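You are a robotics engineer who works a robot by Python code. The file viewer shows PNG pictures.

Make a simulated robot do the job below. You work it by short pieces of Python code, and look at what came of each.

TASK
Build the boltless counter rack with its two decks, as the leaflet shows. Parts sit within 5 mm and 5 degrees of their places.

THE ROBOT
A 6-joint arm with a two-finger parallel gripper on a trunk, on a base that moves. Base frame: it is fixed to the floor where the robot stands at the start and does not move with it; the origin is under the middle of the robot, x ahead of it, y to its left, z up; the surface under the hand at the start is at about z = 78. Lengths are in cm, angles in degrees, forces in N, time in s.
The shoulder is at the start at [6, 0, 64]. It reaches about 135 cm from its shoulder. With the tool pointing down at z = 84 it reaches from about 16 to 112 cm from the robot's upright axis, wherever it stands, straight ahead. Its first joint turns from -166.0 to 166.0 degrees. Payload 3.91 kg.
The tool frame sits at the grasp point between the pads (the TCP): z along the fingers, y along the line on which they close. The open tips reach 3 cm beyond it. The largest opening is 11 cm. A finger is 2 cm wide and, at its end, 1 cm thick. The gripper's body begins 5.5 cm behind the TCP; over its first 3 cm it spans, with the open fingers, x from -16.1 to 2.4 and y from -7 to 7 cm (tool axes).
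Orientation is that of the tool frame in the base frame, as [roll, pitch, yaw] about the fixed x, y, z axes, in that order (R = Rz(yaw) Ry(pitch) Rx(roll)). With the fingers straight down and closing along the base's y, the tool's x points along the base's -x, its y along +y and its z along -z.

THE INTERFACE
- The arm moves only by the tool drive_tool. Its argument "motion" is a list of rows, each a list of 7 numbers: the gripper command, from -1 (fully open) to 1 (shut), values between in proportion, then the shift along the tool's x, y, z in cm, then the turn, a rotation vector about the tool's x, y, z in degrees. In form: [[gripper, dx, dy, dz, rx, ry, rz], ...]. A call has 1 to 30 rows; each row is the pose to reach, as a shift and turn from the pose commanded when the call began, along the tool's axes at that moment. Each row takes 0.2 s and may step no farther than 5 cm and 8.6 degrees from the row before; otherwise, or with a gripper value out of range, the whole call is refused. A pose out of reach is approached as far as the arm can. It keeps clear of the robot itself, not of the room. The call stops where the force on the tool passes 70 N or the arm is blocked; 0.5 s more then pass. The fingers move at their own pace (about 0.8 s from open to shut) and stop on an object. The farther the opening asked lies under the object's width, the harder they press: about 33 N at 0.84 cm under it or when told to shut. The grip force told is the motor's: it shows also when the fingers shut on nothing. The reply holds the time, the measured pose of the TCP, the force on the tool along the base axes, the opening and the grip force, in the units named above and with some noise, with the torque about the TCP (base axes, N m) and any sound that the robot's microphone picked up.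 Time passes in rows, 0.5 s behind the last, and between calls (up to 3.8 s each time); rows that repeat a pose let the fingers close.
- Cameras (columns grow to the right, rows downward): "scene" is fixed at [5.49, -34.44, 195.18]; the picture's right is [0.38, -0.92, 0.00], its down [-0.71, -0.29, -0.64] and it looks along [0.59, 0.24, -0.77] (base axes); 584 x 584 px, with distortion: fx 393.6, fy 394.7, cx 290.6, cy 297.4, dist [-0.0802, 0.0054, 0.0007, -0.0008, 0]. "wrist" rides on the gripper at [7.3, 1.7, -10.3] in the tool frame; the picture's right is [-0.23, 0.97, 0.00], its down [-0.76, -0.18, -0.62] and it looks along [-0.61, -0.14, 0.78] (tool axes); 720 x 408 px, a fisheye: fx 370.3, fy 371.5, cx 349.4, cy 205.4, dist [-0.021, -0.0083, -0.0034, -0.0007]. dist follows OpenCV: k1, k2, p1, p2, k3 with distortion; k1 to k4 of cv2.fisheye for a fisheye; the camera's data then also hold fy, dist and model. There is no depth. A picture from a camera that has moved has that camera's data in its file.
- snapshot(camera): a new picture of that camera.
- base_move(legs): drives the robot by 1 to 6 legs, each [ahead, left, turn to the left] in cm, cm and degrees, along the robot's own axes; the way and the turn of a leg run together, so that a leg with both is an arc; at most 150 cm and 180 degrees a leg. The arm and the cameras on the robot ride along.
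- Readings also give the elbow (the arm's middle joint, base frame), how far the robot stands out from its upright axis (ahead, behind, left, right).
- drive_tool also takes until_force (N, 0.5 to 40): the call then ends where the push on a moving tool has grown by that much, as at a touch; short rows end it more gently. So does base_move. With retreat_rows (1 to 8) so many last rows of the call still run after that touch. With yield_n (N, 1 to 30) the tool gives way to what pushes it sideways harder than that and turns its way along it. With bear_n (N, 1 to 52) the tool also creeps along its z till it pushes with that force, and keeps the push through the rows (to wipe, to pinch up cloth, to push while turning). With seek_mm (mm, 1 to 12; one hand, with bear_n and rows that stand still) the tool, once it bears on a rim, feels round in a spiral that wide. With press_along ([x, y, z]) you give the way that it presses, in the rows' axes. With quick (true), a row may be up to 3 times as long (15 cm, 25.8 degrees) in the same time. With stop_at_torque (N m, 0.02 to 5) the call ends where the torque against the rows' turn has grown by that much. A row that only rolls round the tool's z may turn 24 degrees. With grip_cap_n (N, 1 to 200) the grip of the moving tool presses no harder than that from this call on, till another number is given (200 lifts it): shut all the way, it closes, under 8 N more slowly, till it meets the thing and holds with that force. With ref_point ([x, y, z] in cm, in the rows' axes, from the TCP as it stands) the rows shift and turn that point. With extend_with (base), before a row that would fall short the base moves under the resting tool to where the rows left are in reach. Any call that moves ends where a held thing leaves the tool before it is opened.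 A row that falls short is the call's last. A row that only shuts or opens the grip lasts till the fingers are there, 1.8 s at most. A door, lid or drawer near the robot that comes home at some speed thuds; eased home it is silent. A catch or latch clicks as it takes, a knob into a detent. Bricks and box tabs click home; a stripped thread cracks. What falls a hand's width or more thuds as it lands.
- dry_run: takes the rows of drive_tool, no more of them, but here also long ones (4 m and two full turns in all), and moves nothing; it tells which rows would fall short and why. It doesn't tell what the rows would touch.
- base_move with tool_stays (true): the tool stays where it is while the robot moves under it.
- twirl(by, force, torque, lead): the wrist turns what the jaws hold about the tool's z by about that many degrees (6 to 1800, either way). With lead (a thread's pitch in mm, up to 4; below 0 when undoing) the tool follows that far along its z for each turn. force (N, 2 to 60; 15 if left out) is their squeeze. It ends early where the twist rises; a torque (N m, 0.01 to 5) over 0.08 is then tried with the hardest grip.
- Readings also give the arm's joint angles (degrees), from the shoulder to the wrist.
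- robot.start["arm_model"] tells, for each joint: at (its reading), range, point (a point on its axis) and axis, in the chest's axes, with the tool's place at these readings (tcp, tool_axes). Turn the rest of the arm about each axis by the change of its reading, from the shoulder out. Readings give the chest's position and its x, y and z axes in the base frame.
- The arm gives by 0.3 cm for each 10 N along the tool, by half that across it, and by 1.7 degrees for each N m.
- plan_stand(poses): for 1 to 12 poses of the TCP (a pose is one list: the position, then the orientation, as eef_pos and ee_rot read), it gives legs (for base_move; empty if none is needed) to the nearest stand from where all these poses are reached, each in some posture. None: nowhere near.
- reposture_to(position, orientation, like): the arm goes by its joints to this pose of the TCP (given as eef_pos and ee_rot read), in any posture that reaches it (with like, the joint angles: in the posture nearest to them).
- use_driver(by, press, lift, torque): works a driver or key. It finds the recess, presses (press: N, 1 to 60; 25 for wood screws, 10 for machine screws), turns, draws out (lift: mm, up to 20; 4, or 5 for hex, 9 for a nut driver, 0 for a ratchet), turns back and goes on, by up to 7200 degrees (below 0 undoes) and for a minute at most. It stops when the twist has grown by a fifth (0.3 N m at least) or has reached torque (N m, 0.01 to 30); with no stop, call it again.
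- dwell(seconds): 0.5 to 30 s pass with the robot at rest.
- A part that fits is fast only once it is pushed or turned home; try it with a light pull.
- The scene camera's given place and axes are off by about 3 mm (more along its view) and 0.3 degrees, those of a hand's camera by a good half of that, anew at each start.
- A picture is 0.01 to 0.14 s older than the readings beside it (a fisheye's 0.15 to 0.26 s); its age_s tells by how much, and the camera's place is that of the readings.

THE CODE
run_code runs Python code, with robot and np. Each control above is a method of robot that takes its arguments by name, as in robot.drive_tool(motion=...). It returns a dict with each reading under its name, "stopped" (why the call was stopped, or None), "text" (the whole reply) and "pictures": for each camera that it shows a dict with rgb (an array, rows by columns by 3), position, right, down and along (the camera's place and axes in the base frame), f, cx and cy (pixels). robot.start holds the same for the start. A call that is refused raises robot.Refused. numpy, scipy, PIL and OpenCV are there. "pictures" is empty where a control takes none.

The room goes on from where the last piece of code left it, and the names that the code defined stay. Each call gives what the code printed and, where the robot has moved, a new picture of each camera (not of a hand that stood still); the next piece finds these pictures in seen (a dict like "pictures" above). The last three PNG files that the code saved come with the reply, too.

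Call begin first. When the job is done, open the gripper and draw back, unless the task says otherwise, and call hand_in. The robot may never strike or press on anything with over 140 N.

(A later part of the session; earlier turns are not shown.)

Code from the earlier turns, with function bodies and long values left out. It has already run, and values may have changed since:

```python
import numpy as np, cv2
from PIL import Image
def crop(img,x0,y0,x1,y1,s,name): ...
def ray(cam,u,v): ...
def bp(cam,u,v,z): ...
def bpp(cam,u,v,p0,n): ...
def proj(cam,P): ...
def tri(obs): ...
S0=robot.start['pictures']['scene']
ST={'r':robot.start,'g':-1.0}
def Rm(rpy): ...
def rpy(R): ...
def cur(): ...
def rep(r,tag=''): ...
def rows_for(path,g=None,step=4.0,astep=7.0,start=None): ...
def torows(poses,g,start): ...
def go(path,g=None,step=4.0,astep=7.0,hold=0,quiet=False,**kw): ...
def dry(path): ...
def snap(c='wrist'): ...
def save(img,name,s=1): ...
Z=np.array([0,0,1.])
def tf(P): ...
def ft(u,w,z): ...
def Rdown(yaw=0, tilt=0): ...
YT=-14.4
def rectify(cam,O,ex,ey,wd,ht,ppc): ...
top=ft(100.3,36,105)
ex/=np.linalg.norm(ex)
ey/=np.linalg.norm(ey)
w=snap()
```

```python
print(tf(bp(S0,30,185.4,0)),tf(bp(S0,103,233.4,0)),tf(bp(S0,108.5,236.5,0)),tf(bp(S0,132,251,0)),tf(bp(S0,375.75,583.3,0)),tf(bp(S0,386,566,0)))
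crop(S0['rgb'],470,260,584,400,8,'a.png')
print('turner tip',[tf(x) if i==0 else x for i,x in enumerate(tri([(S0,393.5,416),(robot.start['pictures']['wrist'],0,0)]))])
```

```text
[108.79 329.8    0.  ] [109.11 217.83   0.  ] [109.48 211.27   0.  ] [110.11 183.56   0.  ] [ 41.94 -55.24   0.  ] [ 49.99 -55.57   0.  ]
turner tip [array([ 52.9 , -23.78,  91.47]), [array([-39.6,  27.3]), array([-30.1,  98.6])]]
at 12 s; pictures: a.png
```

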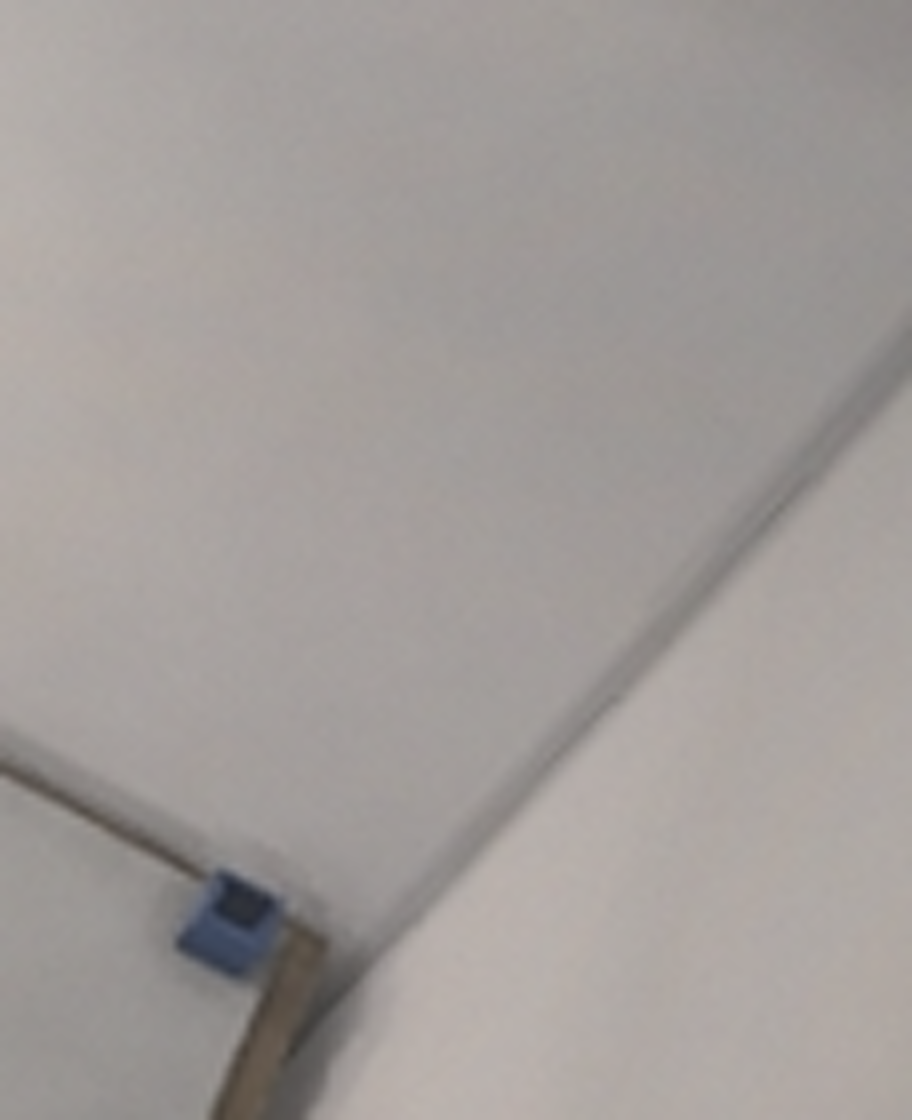

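```python
r=go([(ft(78,-28,122),Rdown(YT,0)),(ft(58,0,124),Rdown(0,0))])
def base_to(u,w,head=YT,**kw):
    x,y,h=ST['r']['robot x, y, heading']; d=ft(u,w,0)[:2]-[x,y]; a=np.radians(h)
    legs=[]
    if abs(head-h)>1.0:
        legs.append([0,0,float(head-h)]); a=np.radians(head)
    legs.append([float(d[0]*np.cos(a)+d[1]*np.sin(a)),float(-d[0]*np.sin(a)+d[1]*np.cos(a)),0])
    r=robot.base_move(legs=legs,**kw); ST['r']=r; rep(r,'base'); x,y,h=r['robot x, y, heading']; print('  base at',tf([x,y,0]),h,'tcp',tf(r['eef_pos'])); return r
base_to(5,60)
r=go([(ft(62,72,120),Rdown(YT,0))],hold=2)
w=snap(); TW1=w
save(cv2.rotate(w['rgb'],cv2.ROTATE_180),'a.png',2)
```

```text
 pos [56.2, -14.33, 123.82] rot [-179.8, -0.2, 179.7] F [-1.0, 0.9, 0.7] M [0.01, 0.0, -0.02] w 11.0 gf 0.1 stop None
     ["joints allow a turn about the tool's z of: [160.0, -130.0]"]
base pos [70.36, 28.25, 123.86] rot [-179.8, -0.2, 165.3] F [0.7, 1.0, 0.8] M [0.01, 0.0, -0.01] w 11.0 gf 0.1 stop None
  base at [ 5.33 59.7   0.  ] -14.3 tcp [ 61.12  44.86 123.86]
 pos [77.95, 54.5, 119.98] rot [-179.8, -0.2, 165.7] F [-0.5, 0.2, 1.2] M [0.0, 0.02, -0.02] w 11.0 gf 0.0 stop None
     ['mean force: [0.29, 1.05, 0.06]', "joints allow a turn about the tool's z of: [140.0, -170.0]"]
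at 22 s; pictures: scene, wrist, a.png
```

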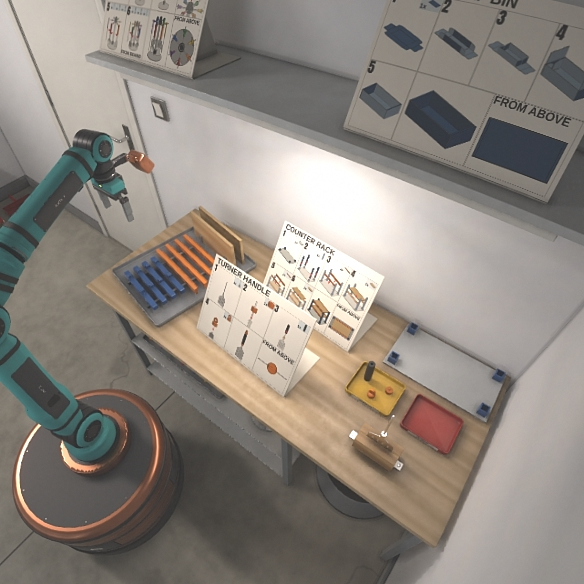

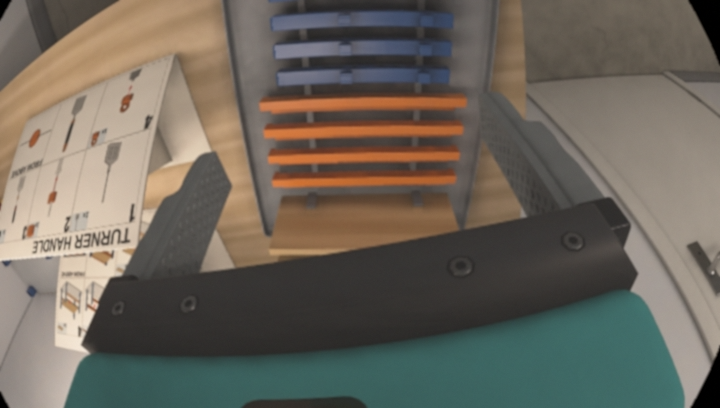

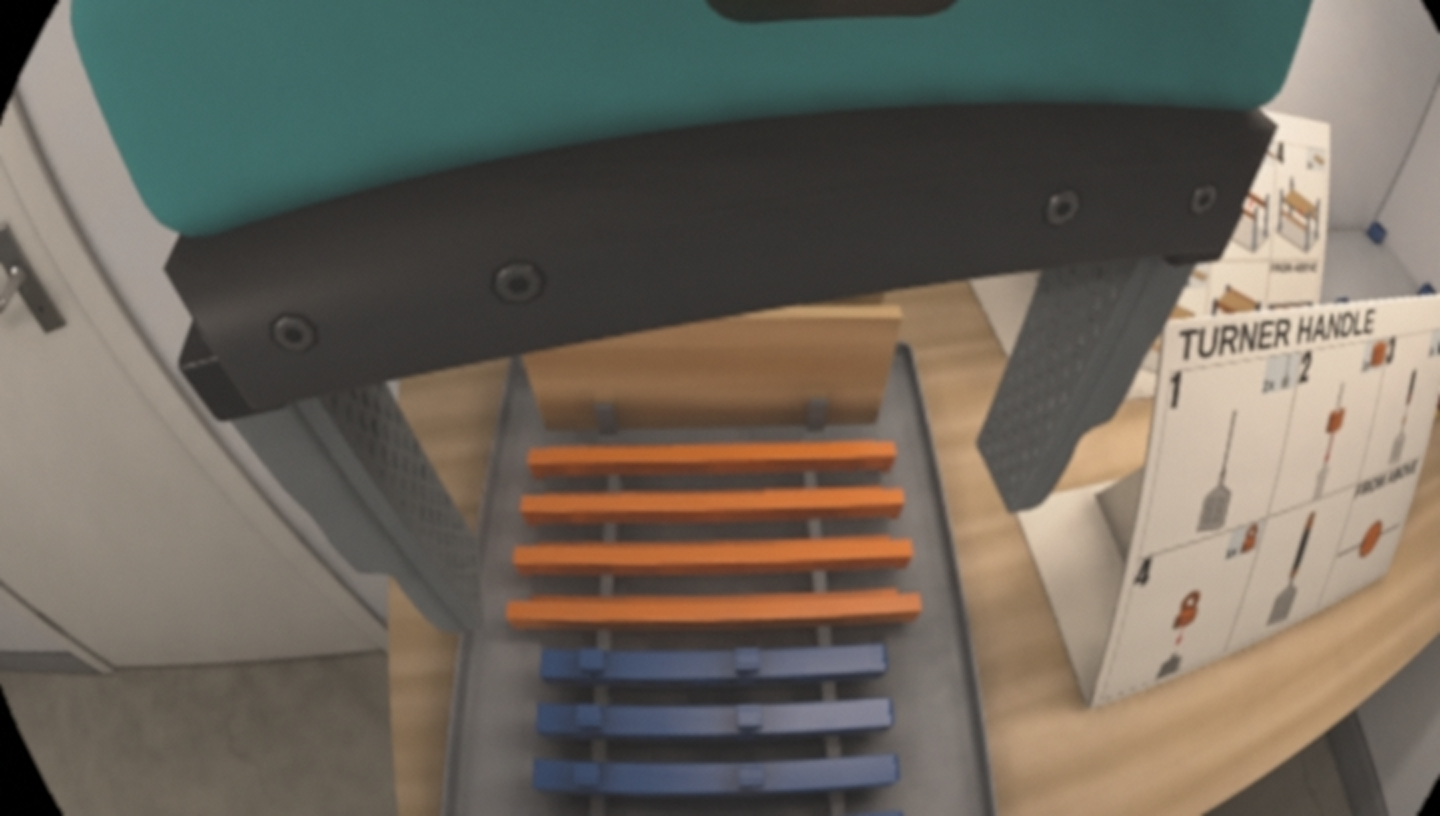

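```python
SH=seen['scene']
crop(SH['rgb'],60,115,170,235,8,'c.png')
r=go([(ft(62,74,98),Rdown(YT,0))],hold=2)
w=snap(); TW2=w
save(cv2.rotate(w['rgb'],cv2.ROTATE_180),'a.png',2)
r=go([(ft(76,72,100),Rdown(YT,-8))],hold=2)
w=snap(); TW3=w
save(cv2.rotate(w['rgb'],cv2.ROTATE_180),'b.png',2)
```

```text
pos [78.64, 56.09, 98.11] rot [179.8, 0.1, 165.2] F [0.5, -0.5, 0.1] M [-0.01, 0.01, 0.04] w 11.0 gf 0.1 stop None
     ['mean force: [0.13, -0.06, -1.12]', "joints allow a turn about the tool's z of: [150.0, -180.0]"]
 pos [91.39, 50.98, 99.99] rot [179.9, -8.2, 165.8] F [0.1, 0.6, -0.5] M [0.0, 0.0, -0.01] w 11.0 gf 0.1 stop None
     ['mean force: [0.6, -0.34, 0.96]', "joints allow a turn about the tool's z of: [160.0, -180.0]"]
at 25 s; pictures: scene, wrist, c.png, a.png, b.png
```

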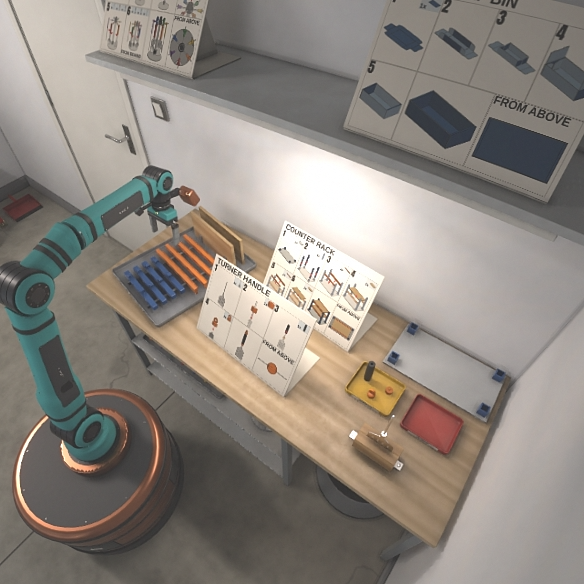

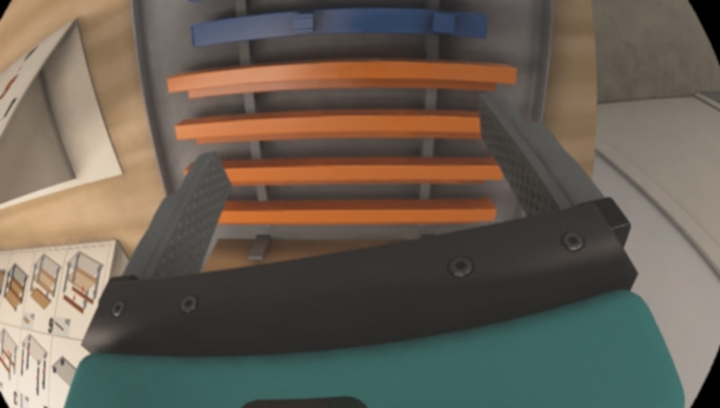

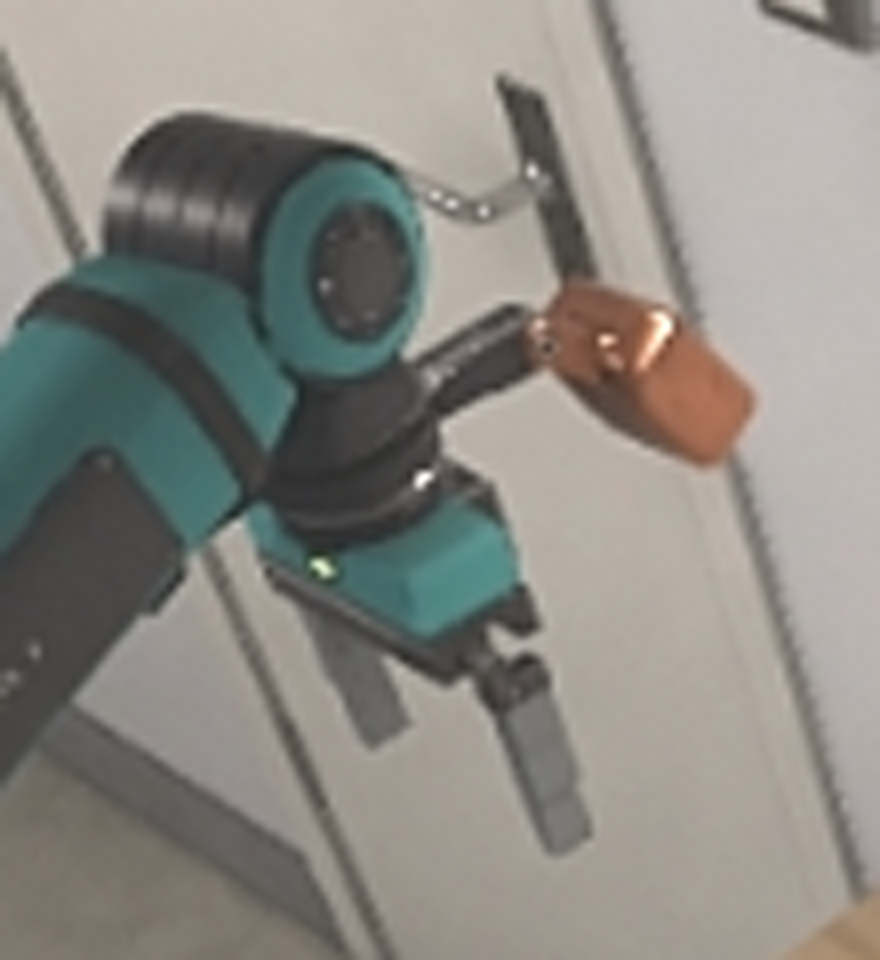

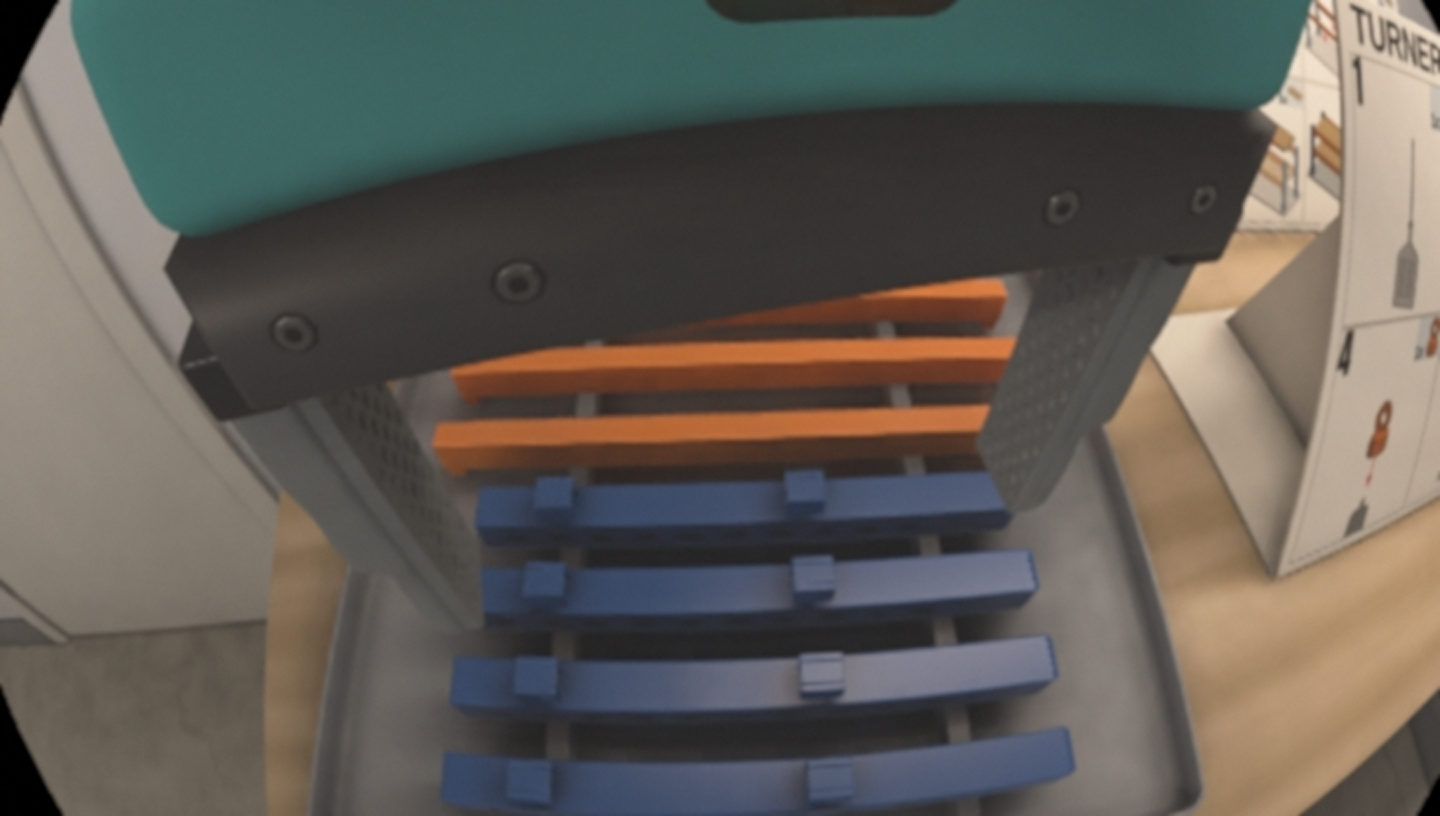

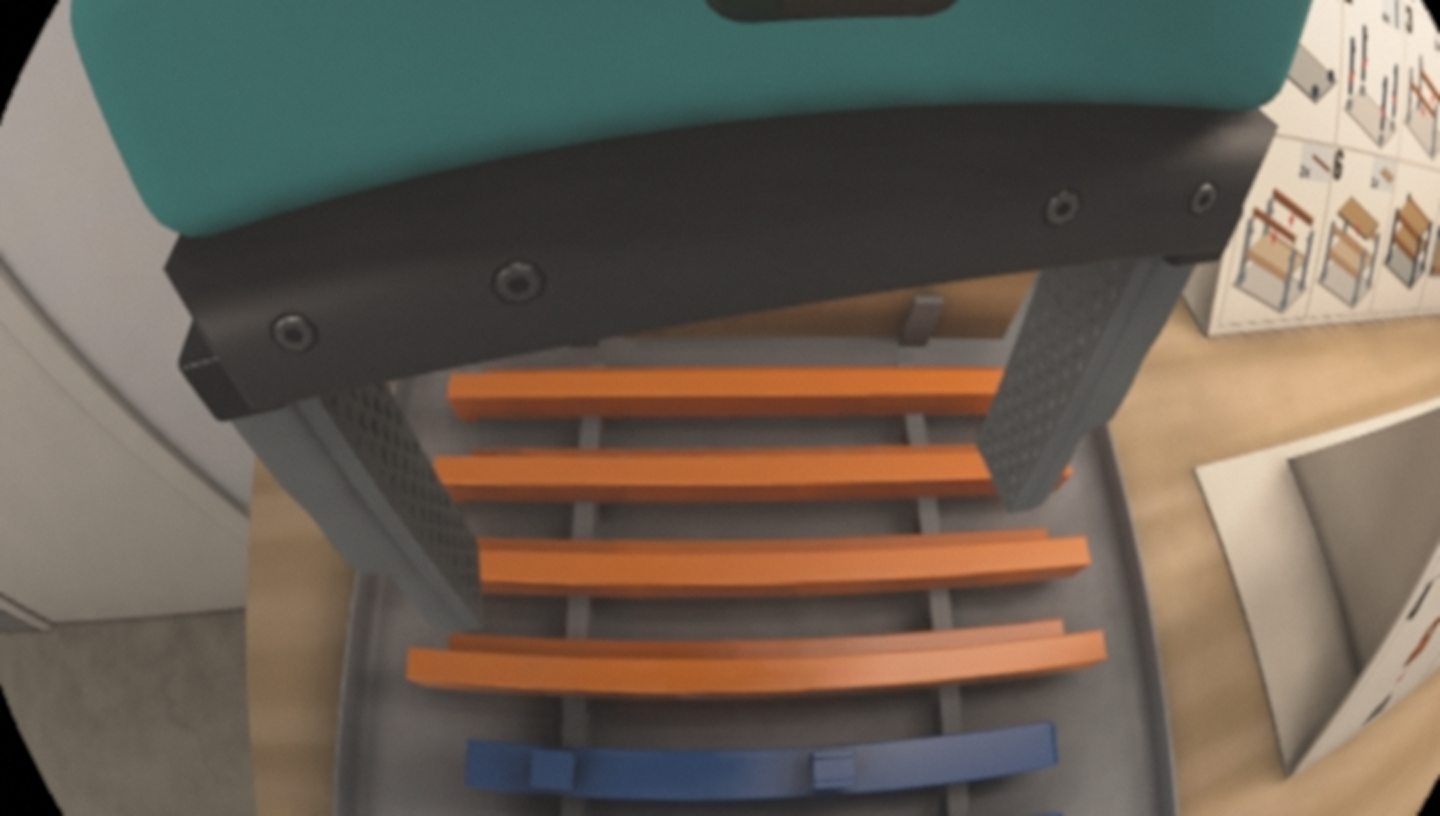

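```python
YA=YT-12
r=go([(ft(72,80,104),Rdown(YT,0)),(ft(76,93,100),Rdown(YA-90+13,10))],hold=1)
r=go([(ft(77,91,87),Rdown(YA-90+13,20))],hold=2)
w=snap(); TW4=w
save(cv2.rotate(w['rgb'],cv2.ROTATE_180),'a.png',2)
```

```text
pos [96.9, 71.33, 99.71] rot [179.5, 10.1, 76.3] F [0.9, 0.9, 0.3] M [0.02, -0.03, -0.02] w 11.0 gf 0.0 stop None
     ["joints allow a turn about the tool's z of: [50.0, -290.0]"]
 pos [97.07, 68.86, 87.27] rot [-179.7, 20.1, 77.0] F [0.7, -0.1, -0.6] M [0.02, 0.0, 0.01] w 11.0 gf 0.0 stop None
     ['mean force: [0.24, -0.12, -1.05]', "joints allow a turn about the tool's z of: [50.0, -290.0]"]
at 31 s; pictures: scene, wrist, a.png
```

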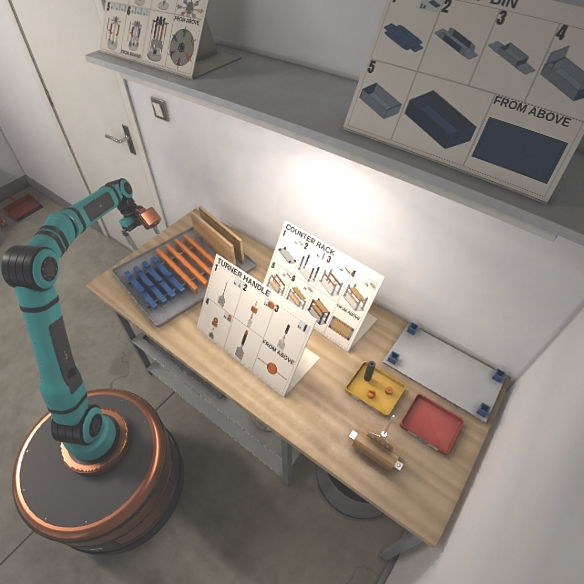

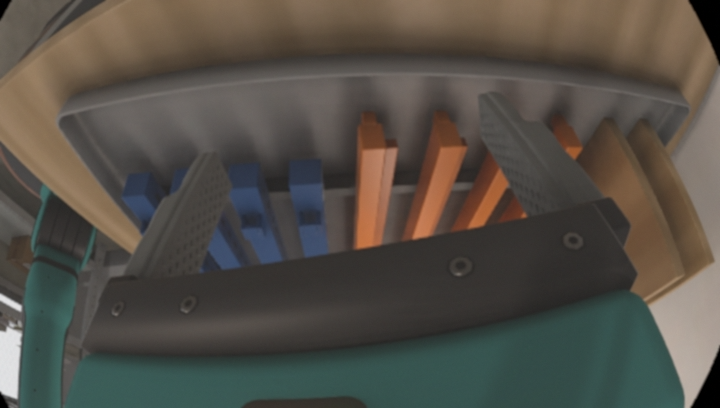

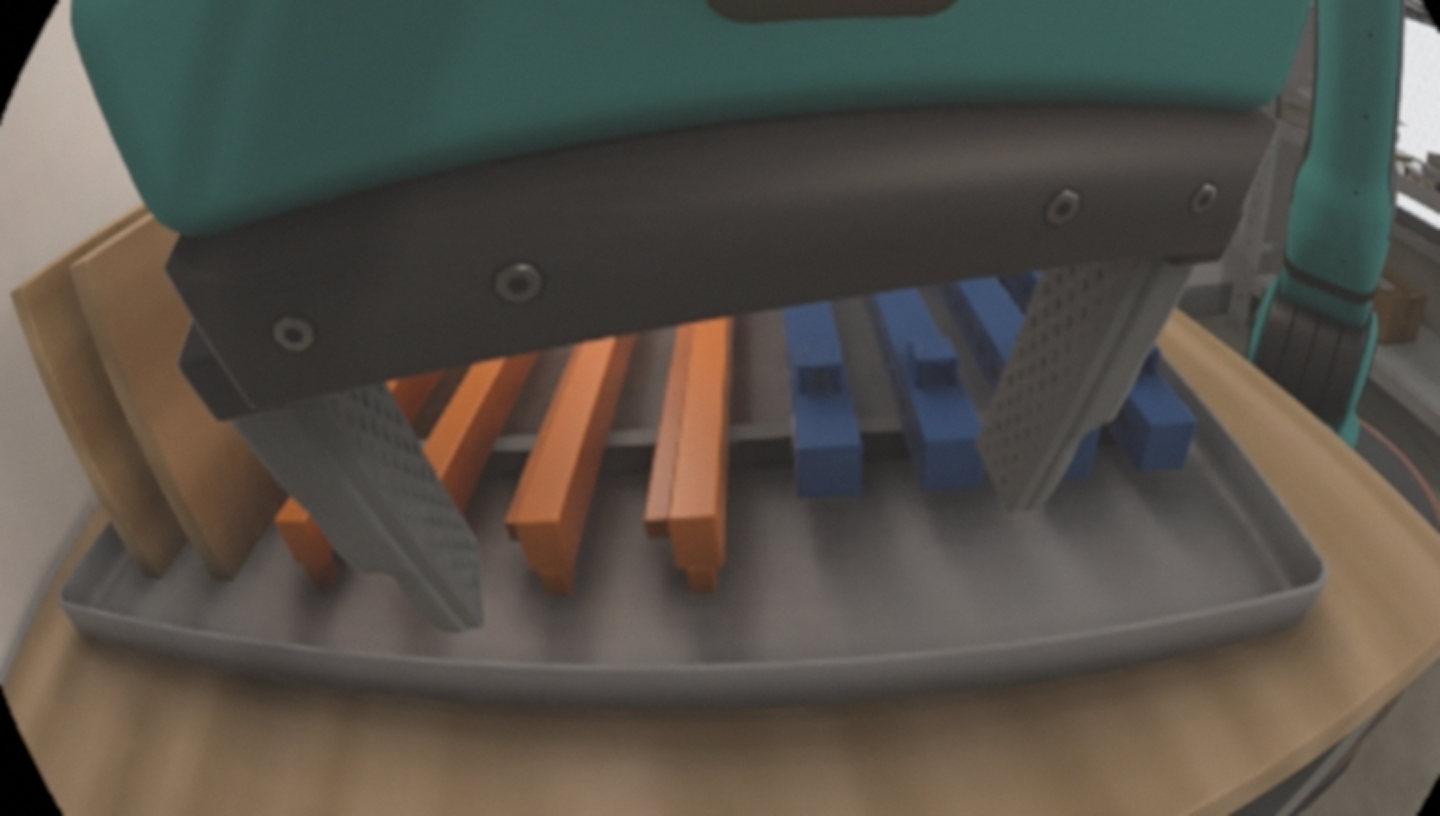

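```python
LOG=[]
def snap(c='wrist'):
    r=robot.snapshot(camera=c); p=r['pictures'][c]
    if 'eef_pos' in r:
        p['eef']=np.array(r['eef_pos']); p['rot']=np.array(r['ee_rot']); 
        if c=='wrist': LOG.append({k:v for k,v in p.items() if k!='rgb'})
    else: print(r.keys())
    return p
from PIL import ImageDraw
def zoom(cam,x0,y0,x1,y1,s,name=None,pts=None,lines=None,gain=1.0,tick=10,gamma=1.0):
    img=cam['rgb']
    M=np.array([[1/s,0,x0+0.5/s-0.0],[0,1/s,y0+0.5/s-0.0]],float)
    im=cv2.warpAffine(img,M,(int((x1-x0)*s),int((y1-y0)*s)),flags=cv2.INTER_CUBIC|cv2.WARP_INVERSE_MAP)
    im=np.clip(255*((im.astype(float)/255)**gamma)*gain,0,255).astype(np.uint8)
    I=Image.fromarray(im); d=ImageDraw.Draw(I)
    for x in range(int(np.ceil(x0/tick)*tick),int(x1),tick):
        d.line([((x-x0)*s,0),((x-x0)*s,6)],fill=(255,255,0)); d.text(((x-x0)*s+2,6),str(x),fill=(255,255,0))
    for y in range(int(np.ceil(y0/tick)*tick),int(y1),tick):
        d.line([(0,(y-y0)*s),(6,(y-y0)*s)],fill=(255,255,0)); d.text((8,(y-y0)*s-5),str(y),fill=(255,255,0))
    if lines is not None:
        for L in lines:
            col=(0,255,0)
            if len(L)==3: col=L[2]
            q=proj(cam,np.linspace(L[0],L[1],12)); q=(q-[x0,y0])*s-0.5
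            d.line([tuple(a) for a in q],fill=col,width=1)
    if pts is not None:
        for q in proj(cam,pts):
            a=(q-[x0,y0])*s-0.5; d.ellipse([a[0]-2,a[1]-2,a[0]+2,a[1]+2],outline=(255,0,0))
    if name: I.save(name)
    return I
r=go([(ft(75,89.5,85.5),Rdown(YA-90+13,35))],hold=2)
w=snap(); TW5=w
zoom(w,250,100,470,260,6,'a.png',gain=1.5)
r=go([(ft(73.5,86,87),Rdown(YA-90+13,15))],hold=2)
w=snap(); TW6=w
zoom(w,250,50,470,230,6,'b.png',gain=1.5)
```

```text
pos [94.83, 67.93, 85.35] rot [179.9, 35.1, 76.5] F [-0.2, 1.4, -0.2] M [-0.01, 0.0, 0.02] w 11.0 gf 0.1 stop None
     ['mean force: [-0.41, 0.11, 0.35]', "joints allow a turn about the tool's z of: [40.0, -300.0]"]
dict_keys(['stopped', 'text', 'taken', 'pictures'])
 pos [92.64, 65.27, 86.98] rot [179.9, 14.9, 76.4] F [0.2, -0.8, 0.0] M [0.0, -0.01, 0.02] w 11.0 gf 0.0 stop None
     ['mean force: [0.35, -0.28, -0.64]', "joints allow a turn about the tool's z of: [50.0, -290.0]"]
dict_keys(['stopped', 'text', 'taken', 'pictures'])
at 33 s; pictures: scene, wrist, a.png, b.png
```

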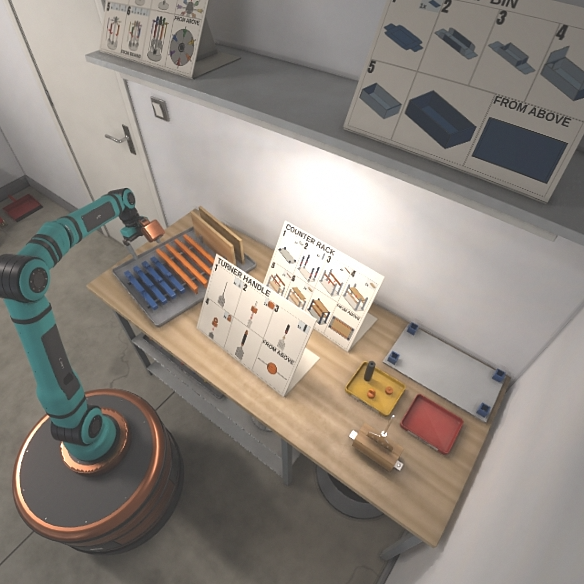

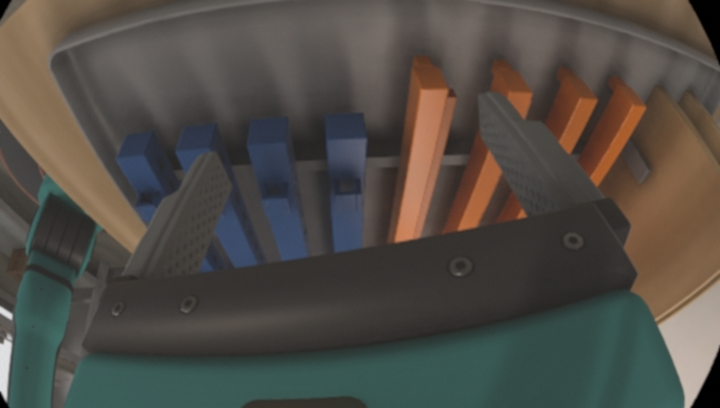

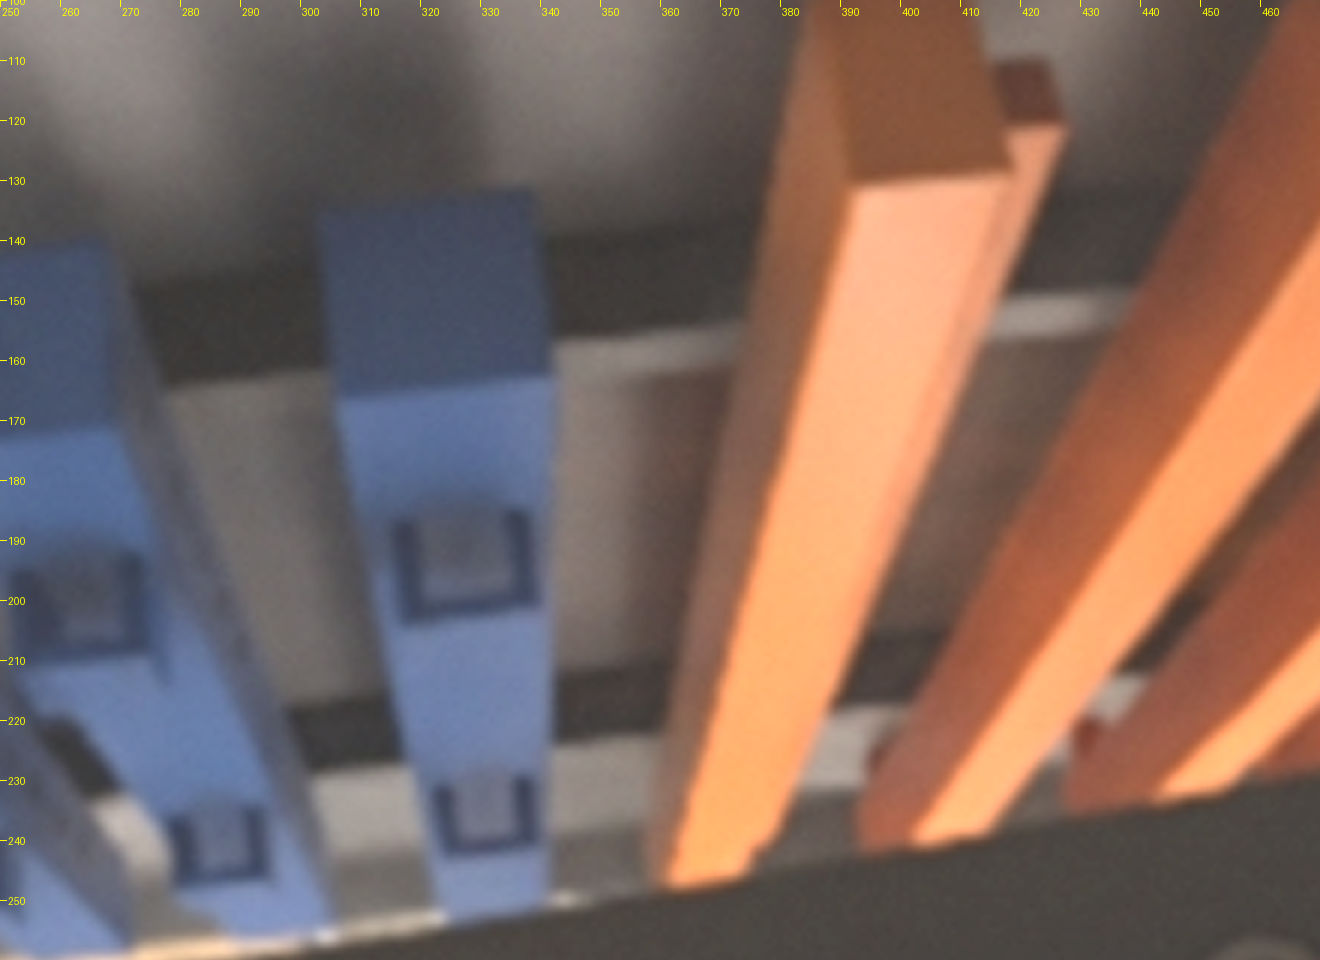

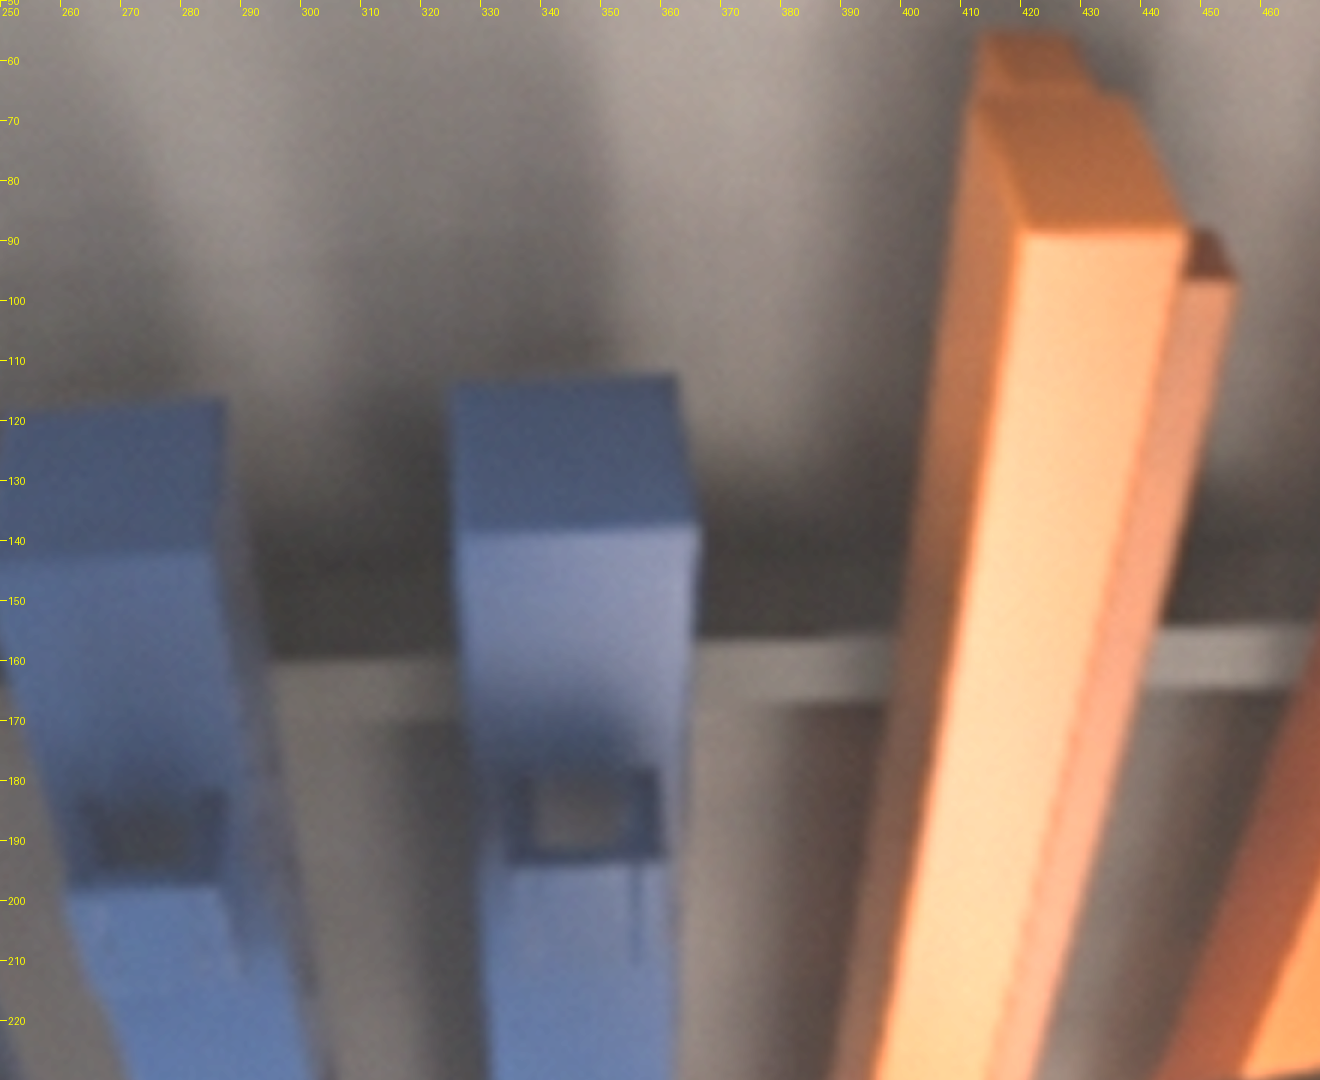

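```python
def snap(c='wrist'):
    r=robot.snapshot(camera=c); p=r['pictures'][c]
    if c=='wrist':
        p['eef']=np.array(ST['r']['eef_pos']); p['rot']=np.array(ST['r']['ee_rot']); LOG.append({k:v for k,v in p.items() if k!='rgb'})
    return p
zoom(TW3,380,0,540,100,8,'a.png',gain=1.4)
zoom(TW3,150,0,330,110,7,'b.png',gain=1.4)
zoom(TW2,400,110,520,220,9,'c.png',gain=1.4)
F={'pe_b1':[(TW5,303.4,135.1),(TW6,324.9,113.9)],'pe_b2':[(TW5,339.2,131.2),(TW6,363.2,112.1)],'pe_t1':[(TW5,306.7,166.4),(TW6,326.4,139.2)],'pe_t2':[(TW5,342.6,162.6),(TW6,366.6,137.4)],
'pk_b1':[(TW5,315.6,187.1),(TW6,333.9,178.4)],'pk_b2':[(TW5,338.4,185.1),(TW6,360.1,177.7)],'pk_t1':[(TW5,317.1,204.4),(TW6,334.4,194.7)],'pk_t2':[(TW5,340.1,201.4),(TW6,360.9,193.6)],
'be_t1':[(TW5,392.2,131.2),(TW6,420.4,88.7)],'be_t2':[(TW5,418.7,128.7),(TW6,448.2,87.7)],'le_t':[(TW5,427.7,120.9),(TW6,456.6,96.7)],'le_b':[(TW5,424.6,109.6),(TW6,453.1,88.4)]}
TA=np.radians(-26.4); UA=np.array([np.cos(TA),np.sin(TA),0]); WA=np.array([-np.sin(TA),np.cos(TA),0])
def af(P): P=np.array(P); return np.array([P@UA,P@WA,P[2]])
def fa(u,w,z): return u*UA+w*WA+z*Z
for k,o in F.items():
    P,e=tri(o); print(k,af(P),e)
```

```text
pe_b1 [53.25 97.27 80.01] [array([-0.1,  0. ]), array([ 0.1, -0. ])]
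pe_b2 [55.22 97.32 80.04] [array([ 0.3, -0. ]), array([-0.3, -0. ])]
pe_t1 [53.28 97.13 81.82] [array([ 0.2, -0. ]), array([-0.2, -0. ])]
pe_t2 [55.21 97.19 81.86] [array([ 0.8, -0. ]), array([-0.9, -0. ])]
pk_b1 [53.59 94.45 82.03] [array([-0.1, -0. ]), array([ 0.1, -0. ])]
pk_b2 [54.97 94.47 82.08] [array([ 0.4, -0. ]), array([-0.4, -0. ])]
pk_t1 [53.57 94.35 83.08] [array([ 0., -0.]), array([-0., -0.])]
pk_t2 [54.95 94.31 83.04] [array([ 0.3, -0. ]), array([-0.3, -0. ])]
be_t1 [ 57.5  100.04  81.78] [array([1.4, 0.1]), array([-1.5, -0. ])]
be_t2 [ 58.77 100.16  81.82] [array([1.7, 0.1]), array([-1.8, -0.1])]
le_t [59.77 98.84 80.71] [array([1.3, 0.1]), array([-1.4, -0.1])]
le_b [59.76 98.88 80.04] [array([1.5, 0.1]), array([-1.5, -0.1])]
at 33 s; pictures: a.png, b.png, c.png
```

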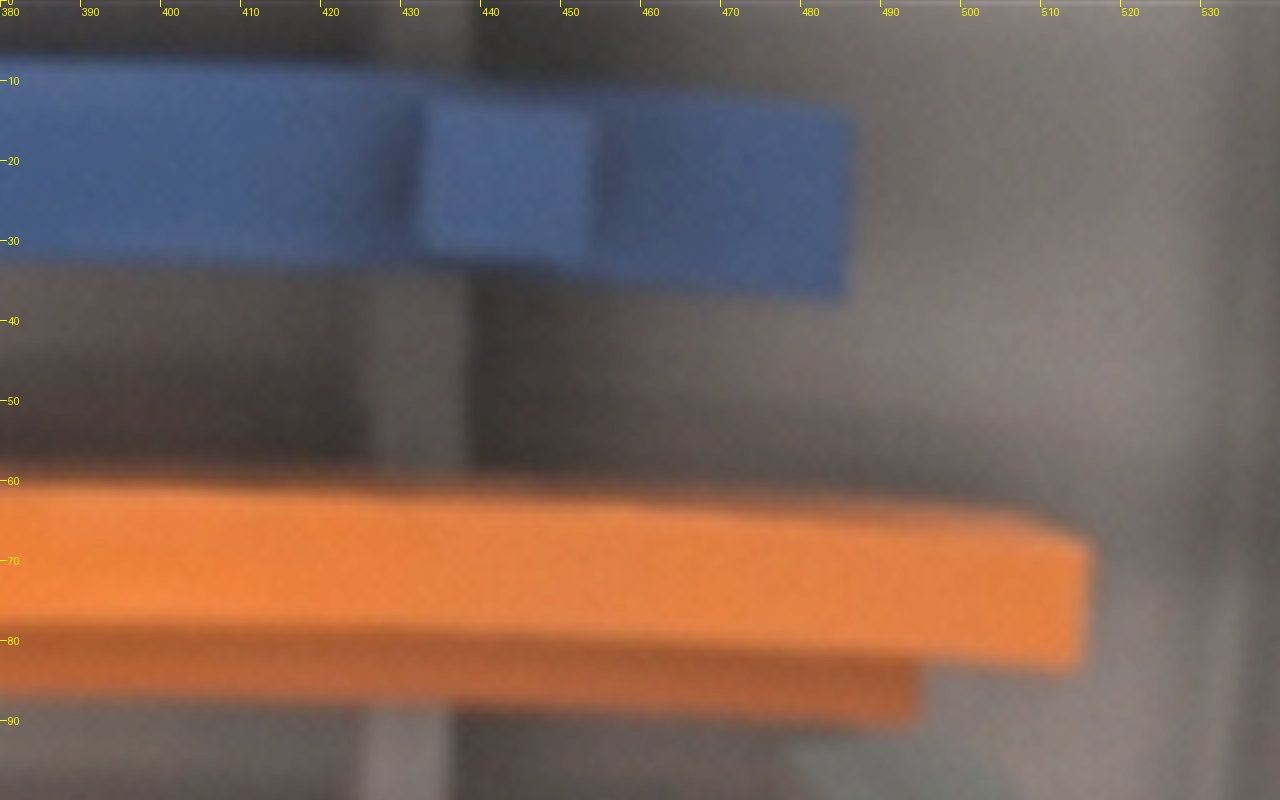

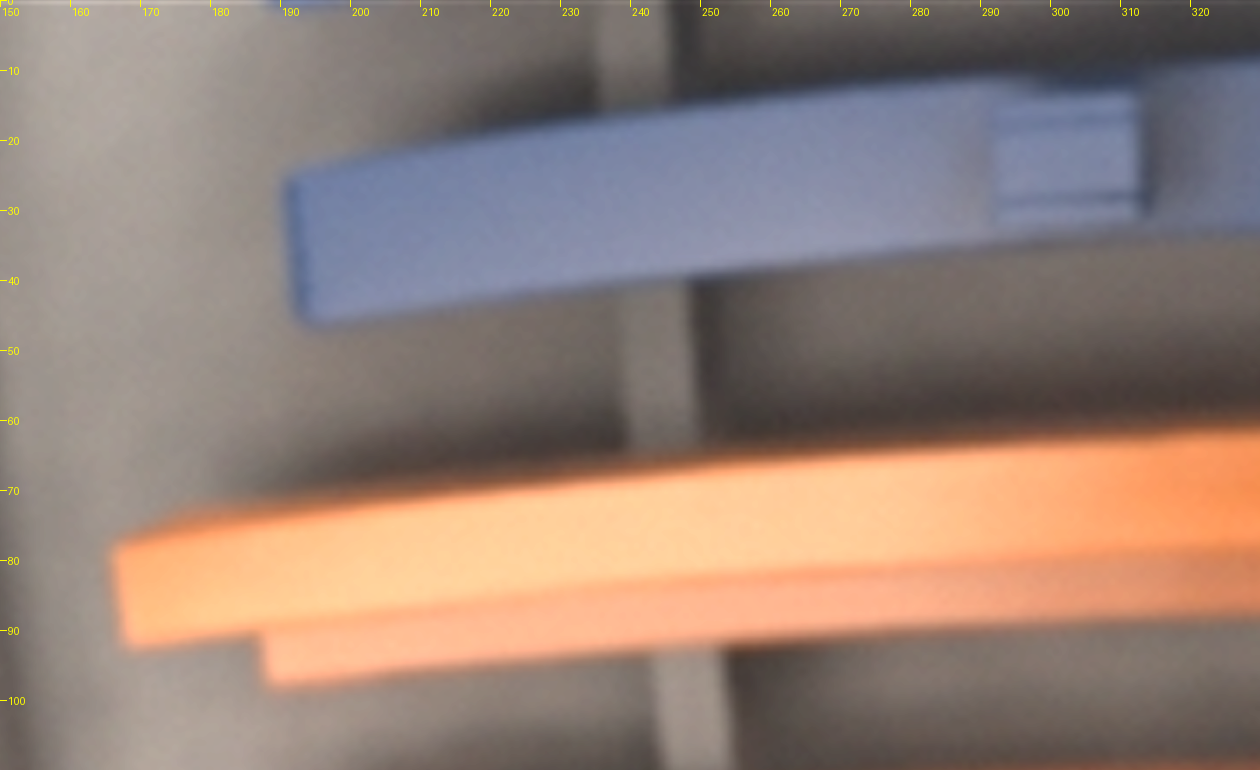

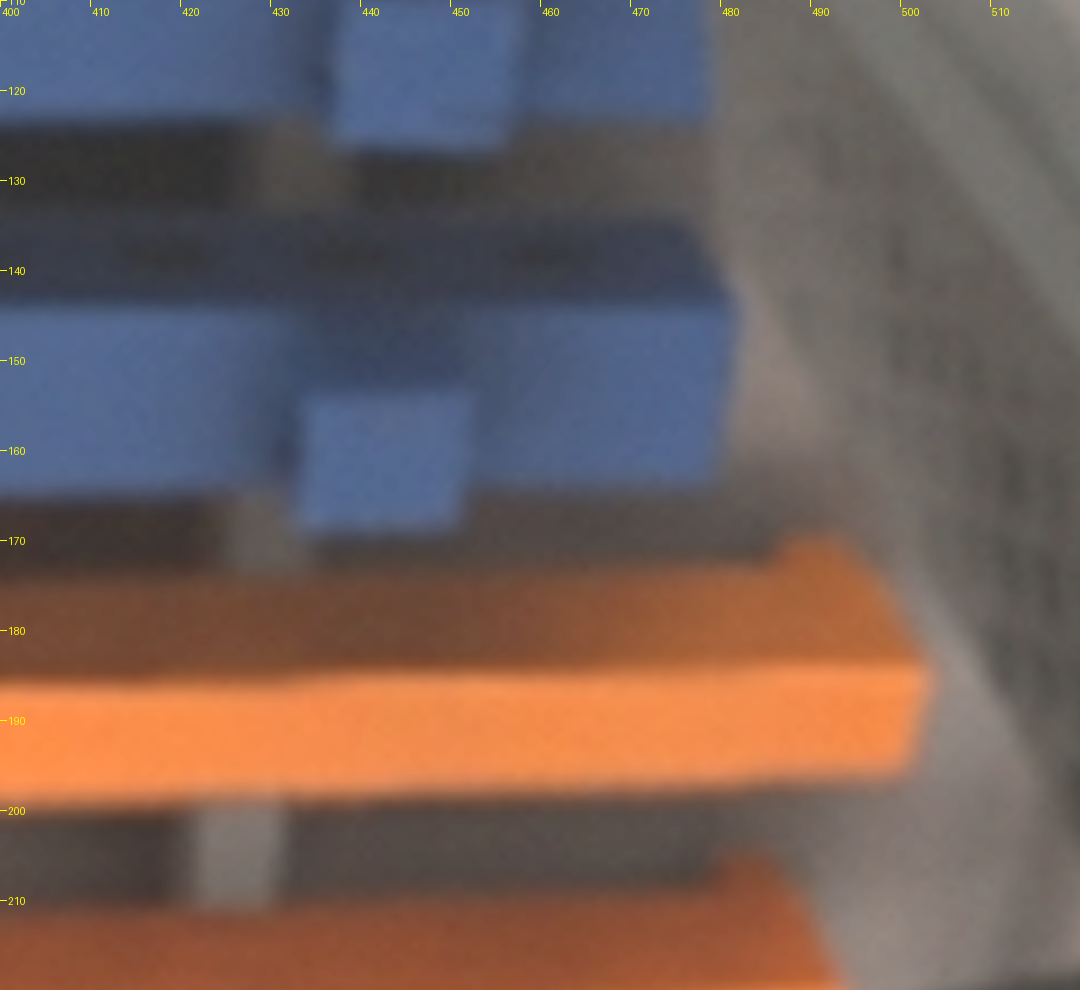

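```python
F['pe_t1']+=[(TW3,487.3,14.7),(TW2,482.3,143.7)]
F['pe_t2']+=[(TW3,486.1,37.8),(TW2,479.8,163.9)]
F['pk_t1']+=[(TW3,454.4,13.6),(TW2,452.7,153.6)]
F['pk_t2']+=[(TW3,453.6,32.8),(TW2,451.3,168.9)]
F['be_t1']+=[(TW3,516.8,67.9),(TW2,503.9,184.2)]
F['be_t2']+=[(TW3,515.3,83.8),(TW2,500.9,195.8)]
F['le_t']+=[(TW3,495.3,90.7)]
F['pk_l1']=[(TW3,433.8,12.3),(TW2,433.9,154.2)]
F['pk_l2']=[(TW3,432.8,31.3),(TW2,432.8,169.5)]
for k,o in F.items():
    P,e=tri(o); print(k,af(P),e)
for k,(u,v),z in [('pr1',(191.2,25.5),82),('pr2',(193.4,46.5),82),('pl1',(487.3,14.7),82),('pl2',(486.1,37.8),82),('k',(454.4,13.6),83.1),('k',(433.8,12.3),83.1),('k2a',(291.8,13.9),83.1),('k2b',(312.6,12.9),83.1),('k2c',(313.2,31.2),83.1),('k2d',(292.2,32.2),83.1),('br1',(166.1,78.4),82),('br2',(167.9,92.9),82),('bl1',(516.8,67.9),82),('bl2',(515.3,83.8),82),('ler',(187.9,98.4),80.8),('lel',(495.3,90.7),80.8)]:
    print(k,af(bp(TW3,u,v,z)))
```

```text
pe_b1 [53.25 97.27 80.01] [array([-0.1,  0. ]), array([ 0.1, -0. ])]
pe_b2 [55.22 97.32 80.04] [array([ 0.3, -0. ]), array([-0.3, -0. ])]
pe_t1 [53.26 96.75 81.53] [array([-0.3, -2. ]), array([-0.5,  1.7]), array([-1. , -0.4]), array([1.2, 1. ])]
pe_t2 [55.24 96.8  81.58] [array([ 0.6, -1.9]), array([-1.,  2.]), array([-0.3,  0. ]), array([0.6, 0.3])]
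pk_b1 [53.59 94.45 82.03] [array([-0.1, -0. ]), array([ 0.1, -0. ])]
pk_b2 [54.97 94.47 82.08] [array([ 0.4, -0. ]), array([-0.4, -0. ])]
pk_t1 [53.53 93.73 82.74] [array([-0.8, -2.2]), array([-0.7,  2.3]), array([-0.5,  0.6]), array([0.9, 0.6])]
pk_t2 [54.99 93.76 82.75] [array([ 0.3, -1.9]), array([-0.2,  2.1]), array([ 0. , -0.3]), array([0.5, 0.2])]
be_t1 [57.55 99.78 81.55] [array([ 0.7, -1.7]), array([-2.2,  1.6]), array([-0.5,  0.3]), array([0.8, 0.6])]
be_t2 [58.92 99.8  81.52] [array([ 1.7, -2. ]), array([-1.7,  2.4]), array([-0.5, -0.2]), array([0.9, 0.3])]
le_t [59.93 98.5  80.42] [array([ 1.4, -1.5]), array([-1.3,  1.9]), array([ 0.4, -0.1])]
le_b [59.76 98.88 80.04] [array([1.5, 0.1]), array([-1.5, -0.1])]
pk_l1 [53.51 92.09 82.77] [array([-0.9,  0.1]), array([0.8, 0. ])]
pk_l2 [55.01 92.1  82.76] [array([-0.3,  0. ]), array([0.2, 0. ])]
pr1 [53.57 72.85 82.  ]
pr2 [55.41 72.87 82.  ]
pl1 [53.28 96.68 82.  ]
pl2 [55.21 96.68 82.  ]
k [53.48 93.68 83.1 ]
k [53.5 92.1 83.1]
k2a [53.61 81.62 83.1 ]
k2b [53.63 83.17 83.1 ]
k2c [55.06 83.17 83.1 ]
k2d [55.05 81.59 83.1 ]
br1 [57.86 69.79 82.  ]
br2 [59.2  69.75 82.  ]
bl1 [57.45 99.63 82.  ]
bl2 [58.84 99.64 82.  ]
ler [60.19 71.1  80.8 ]
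lel [59.86 98.32 80.8 ]
at 33 s; pictures: none, as the robot has not moved
```

```python
r=go([(ft(72,86,96),Rdown(YA-90+13,5))],hold=2)
for i in range(5):
    r=robot.dwell(seconds=0.5); ST['r']=r
    w=snap(); R=Rm(r['ee_rot'])
    print(r['eef_pos'],r['ee_rot'],w['position'],np.round(w['along'],4).tolist(),R.T@(w['position']-r['eef_pos']),r['joint angles'],r['robot x, y, heading'],r['chest position'])
print(r['text'])
print(robot.snapshot(camera='wrist')['text'])
```

```text
pos [91.23, 65.41, 96.16] rot [-179.9, 4.9, 76.6] F [0.6, -0.4, 0.4] M [-0.01, -0.02, 0.03] w 11.0 gf 0.1 stop None
     ['mean force: [-0.16, -0.04, 0.53]', "joints allow a turn about the tool's z of: [50.0, -280.0]"]
[91.05, 65.28, 96.09] [-179.9, 4.8, 76.6] [ 94.76  72.77 105.82] [-0.2939, -0.6202, -0.7274] [  7.3    1.86 -10.38] [-25.0, 7.3, 0.0, 93.1, -4.6, 81.4, 114.8] [20.01, 56.49, -14.3] [25.74, 54.91, 63.98]
[91.05, 65.28, 96.08] [-179.9, 4.8, 76.6] [ 94.76  72.78 105.82] [-0.2939, -0.6203, -0.7273] [  7.31   1.85 -10.39] [-25.0, 7.3, 0.0, 93.1, -4.6, 81.4, 114.8] [20.01, 56.49, -14.3] [25.74, 54.91, 63.98]
[91.05, 65.28, 96.08] [-179.9, 4.8, 76.6] [ 94.76  72.78 105.82] [-0.2938, -0.6203, -0.7273] [  7.31   1.85 -10.39] [-25.0, 7.3, 0.0, 93.1, -4.6, 81.4, 114.8] [20.01, 56.49, -14.3] [25.74, 54.91, 63.98]
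[91.05, 65.28, 96.08] [-179.9, 4.8, 76.6] [ 94.76  72.78 105.82] [-0.2938, -0.6203, -0.7273] [  7.31   1.85 -10.39] [-25.0, 7.3, 0.0, 93.1, -4.6, 81.4, 114.8] [20.01, 56.49, -14.3] [25.74, 54.91, 63.98]
[91.05, 65.28, 96.08] [-179.9, 4.8, 76.6] [ 94.76  72.78 105.82] [-0.2938, -0.6203, -0.7273] [  7.31   1.85 -10.39] [-25.0, 7.3, 0.0, 93.1, -4.6, 81.4, 114.8] [20.01, 56.49, -14.3] [25.74, 54.91, 63.98]
clock: 37.1
eef_pos: [91.05, 65.28, 96.08]
ee_rot: [-179.9, 4.8, 76.6]
ft_force: [0.1, 0.7, -0.2]
mean force: [-0.01, -0.27, 0.21]
moment: [-0.04, -0.02, 0.0]
gripper_width: 11.0
grip_force: 0.1
joint angles: [-25.0, 7.3, 0.0, 93.1, -4.6, 81.4, 114.8]
elbow: [37.36, 57.26, 122.15]
robot x, y, heading: [20.01, 56.49, -14.3]
stands out: [74.0, 30.5, 37.7, 30.5]
chest position: [25.74, 54.91, 63.98]
chest axes: [[0.9682, -0.2501, -0.0034], [0.2501, 0.9682, -0.0011], [0.0036, 0.0002, 1.0]]
taken
at 37 s; pictures: scene, wrist
```

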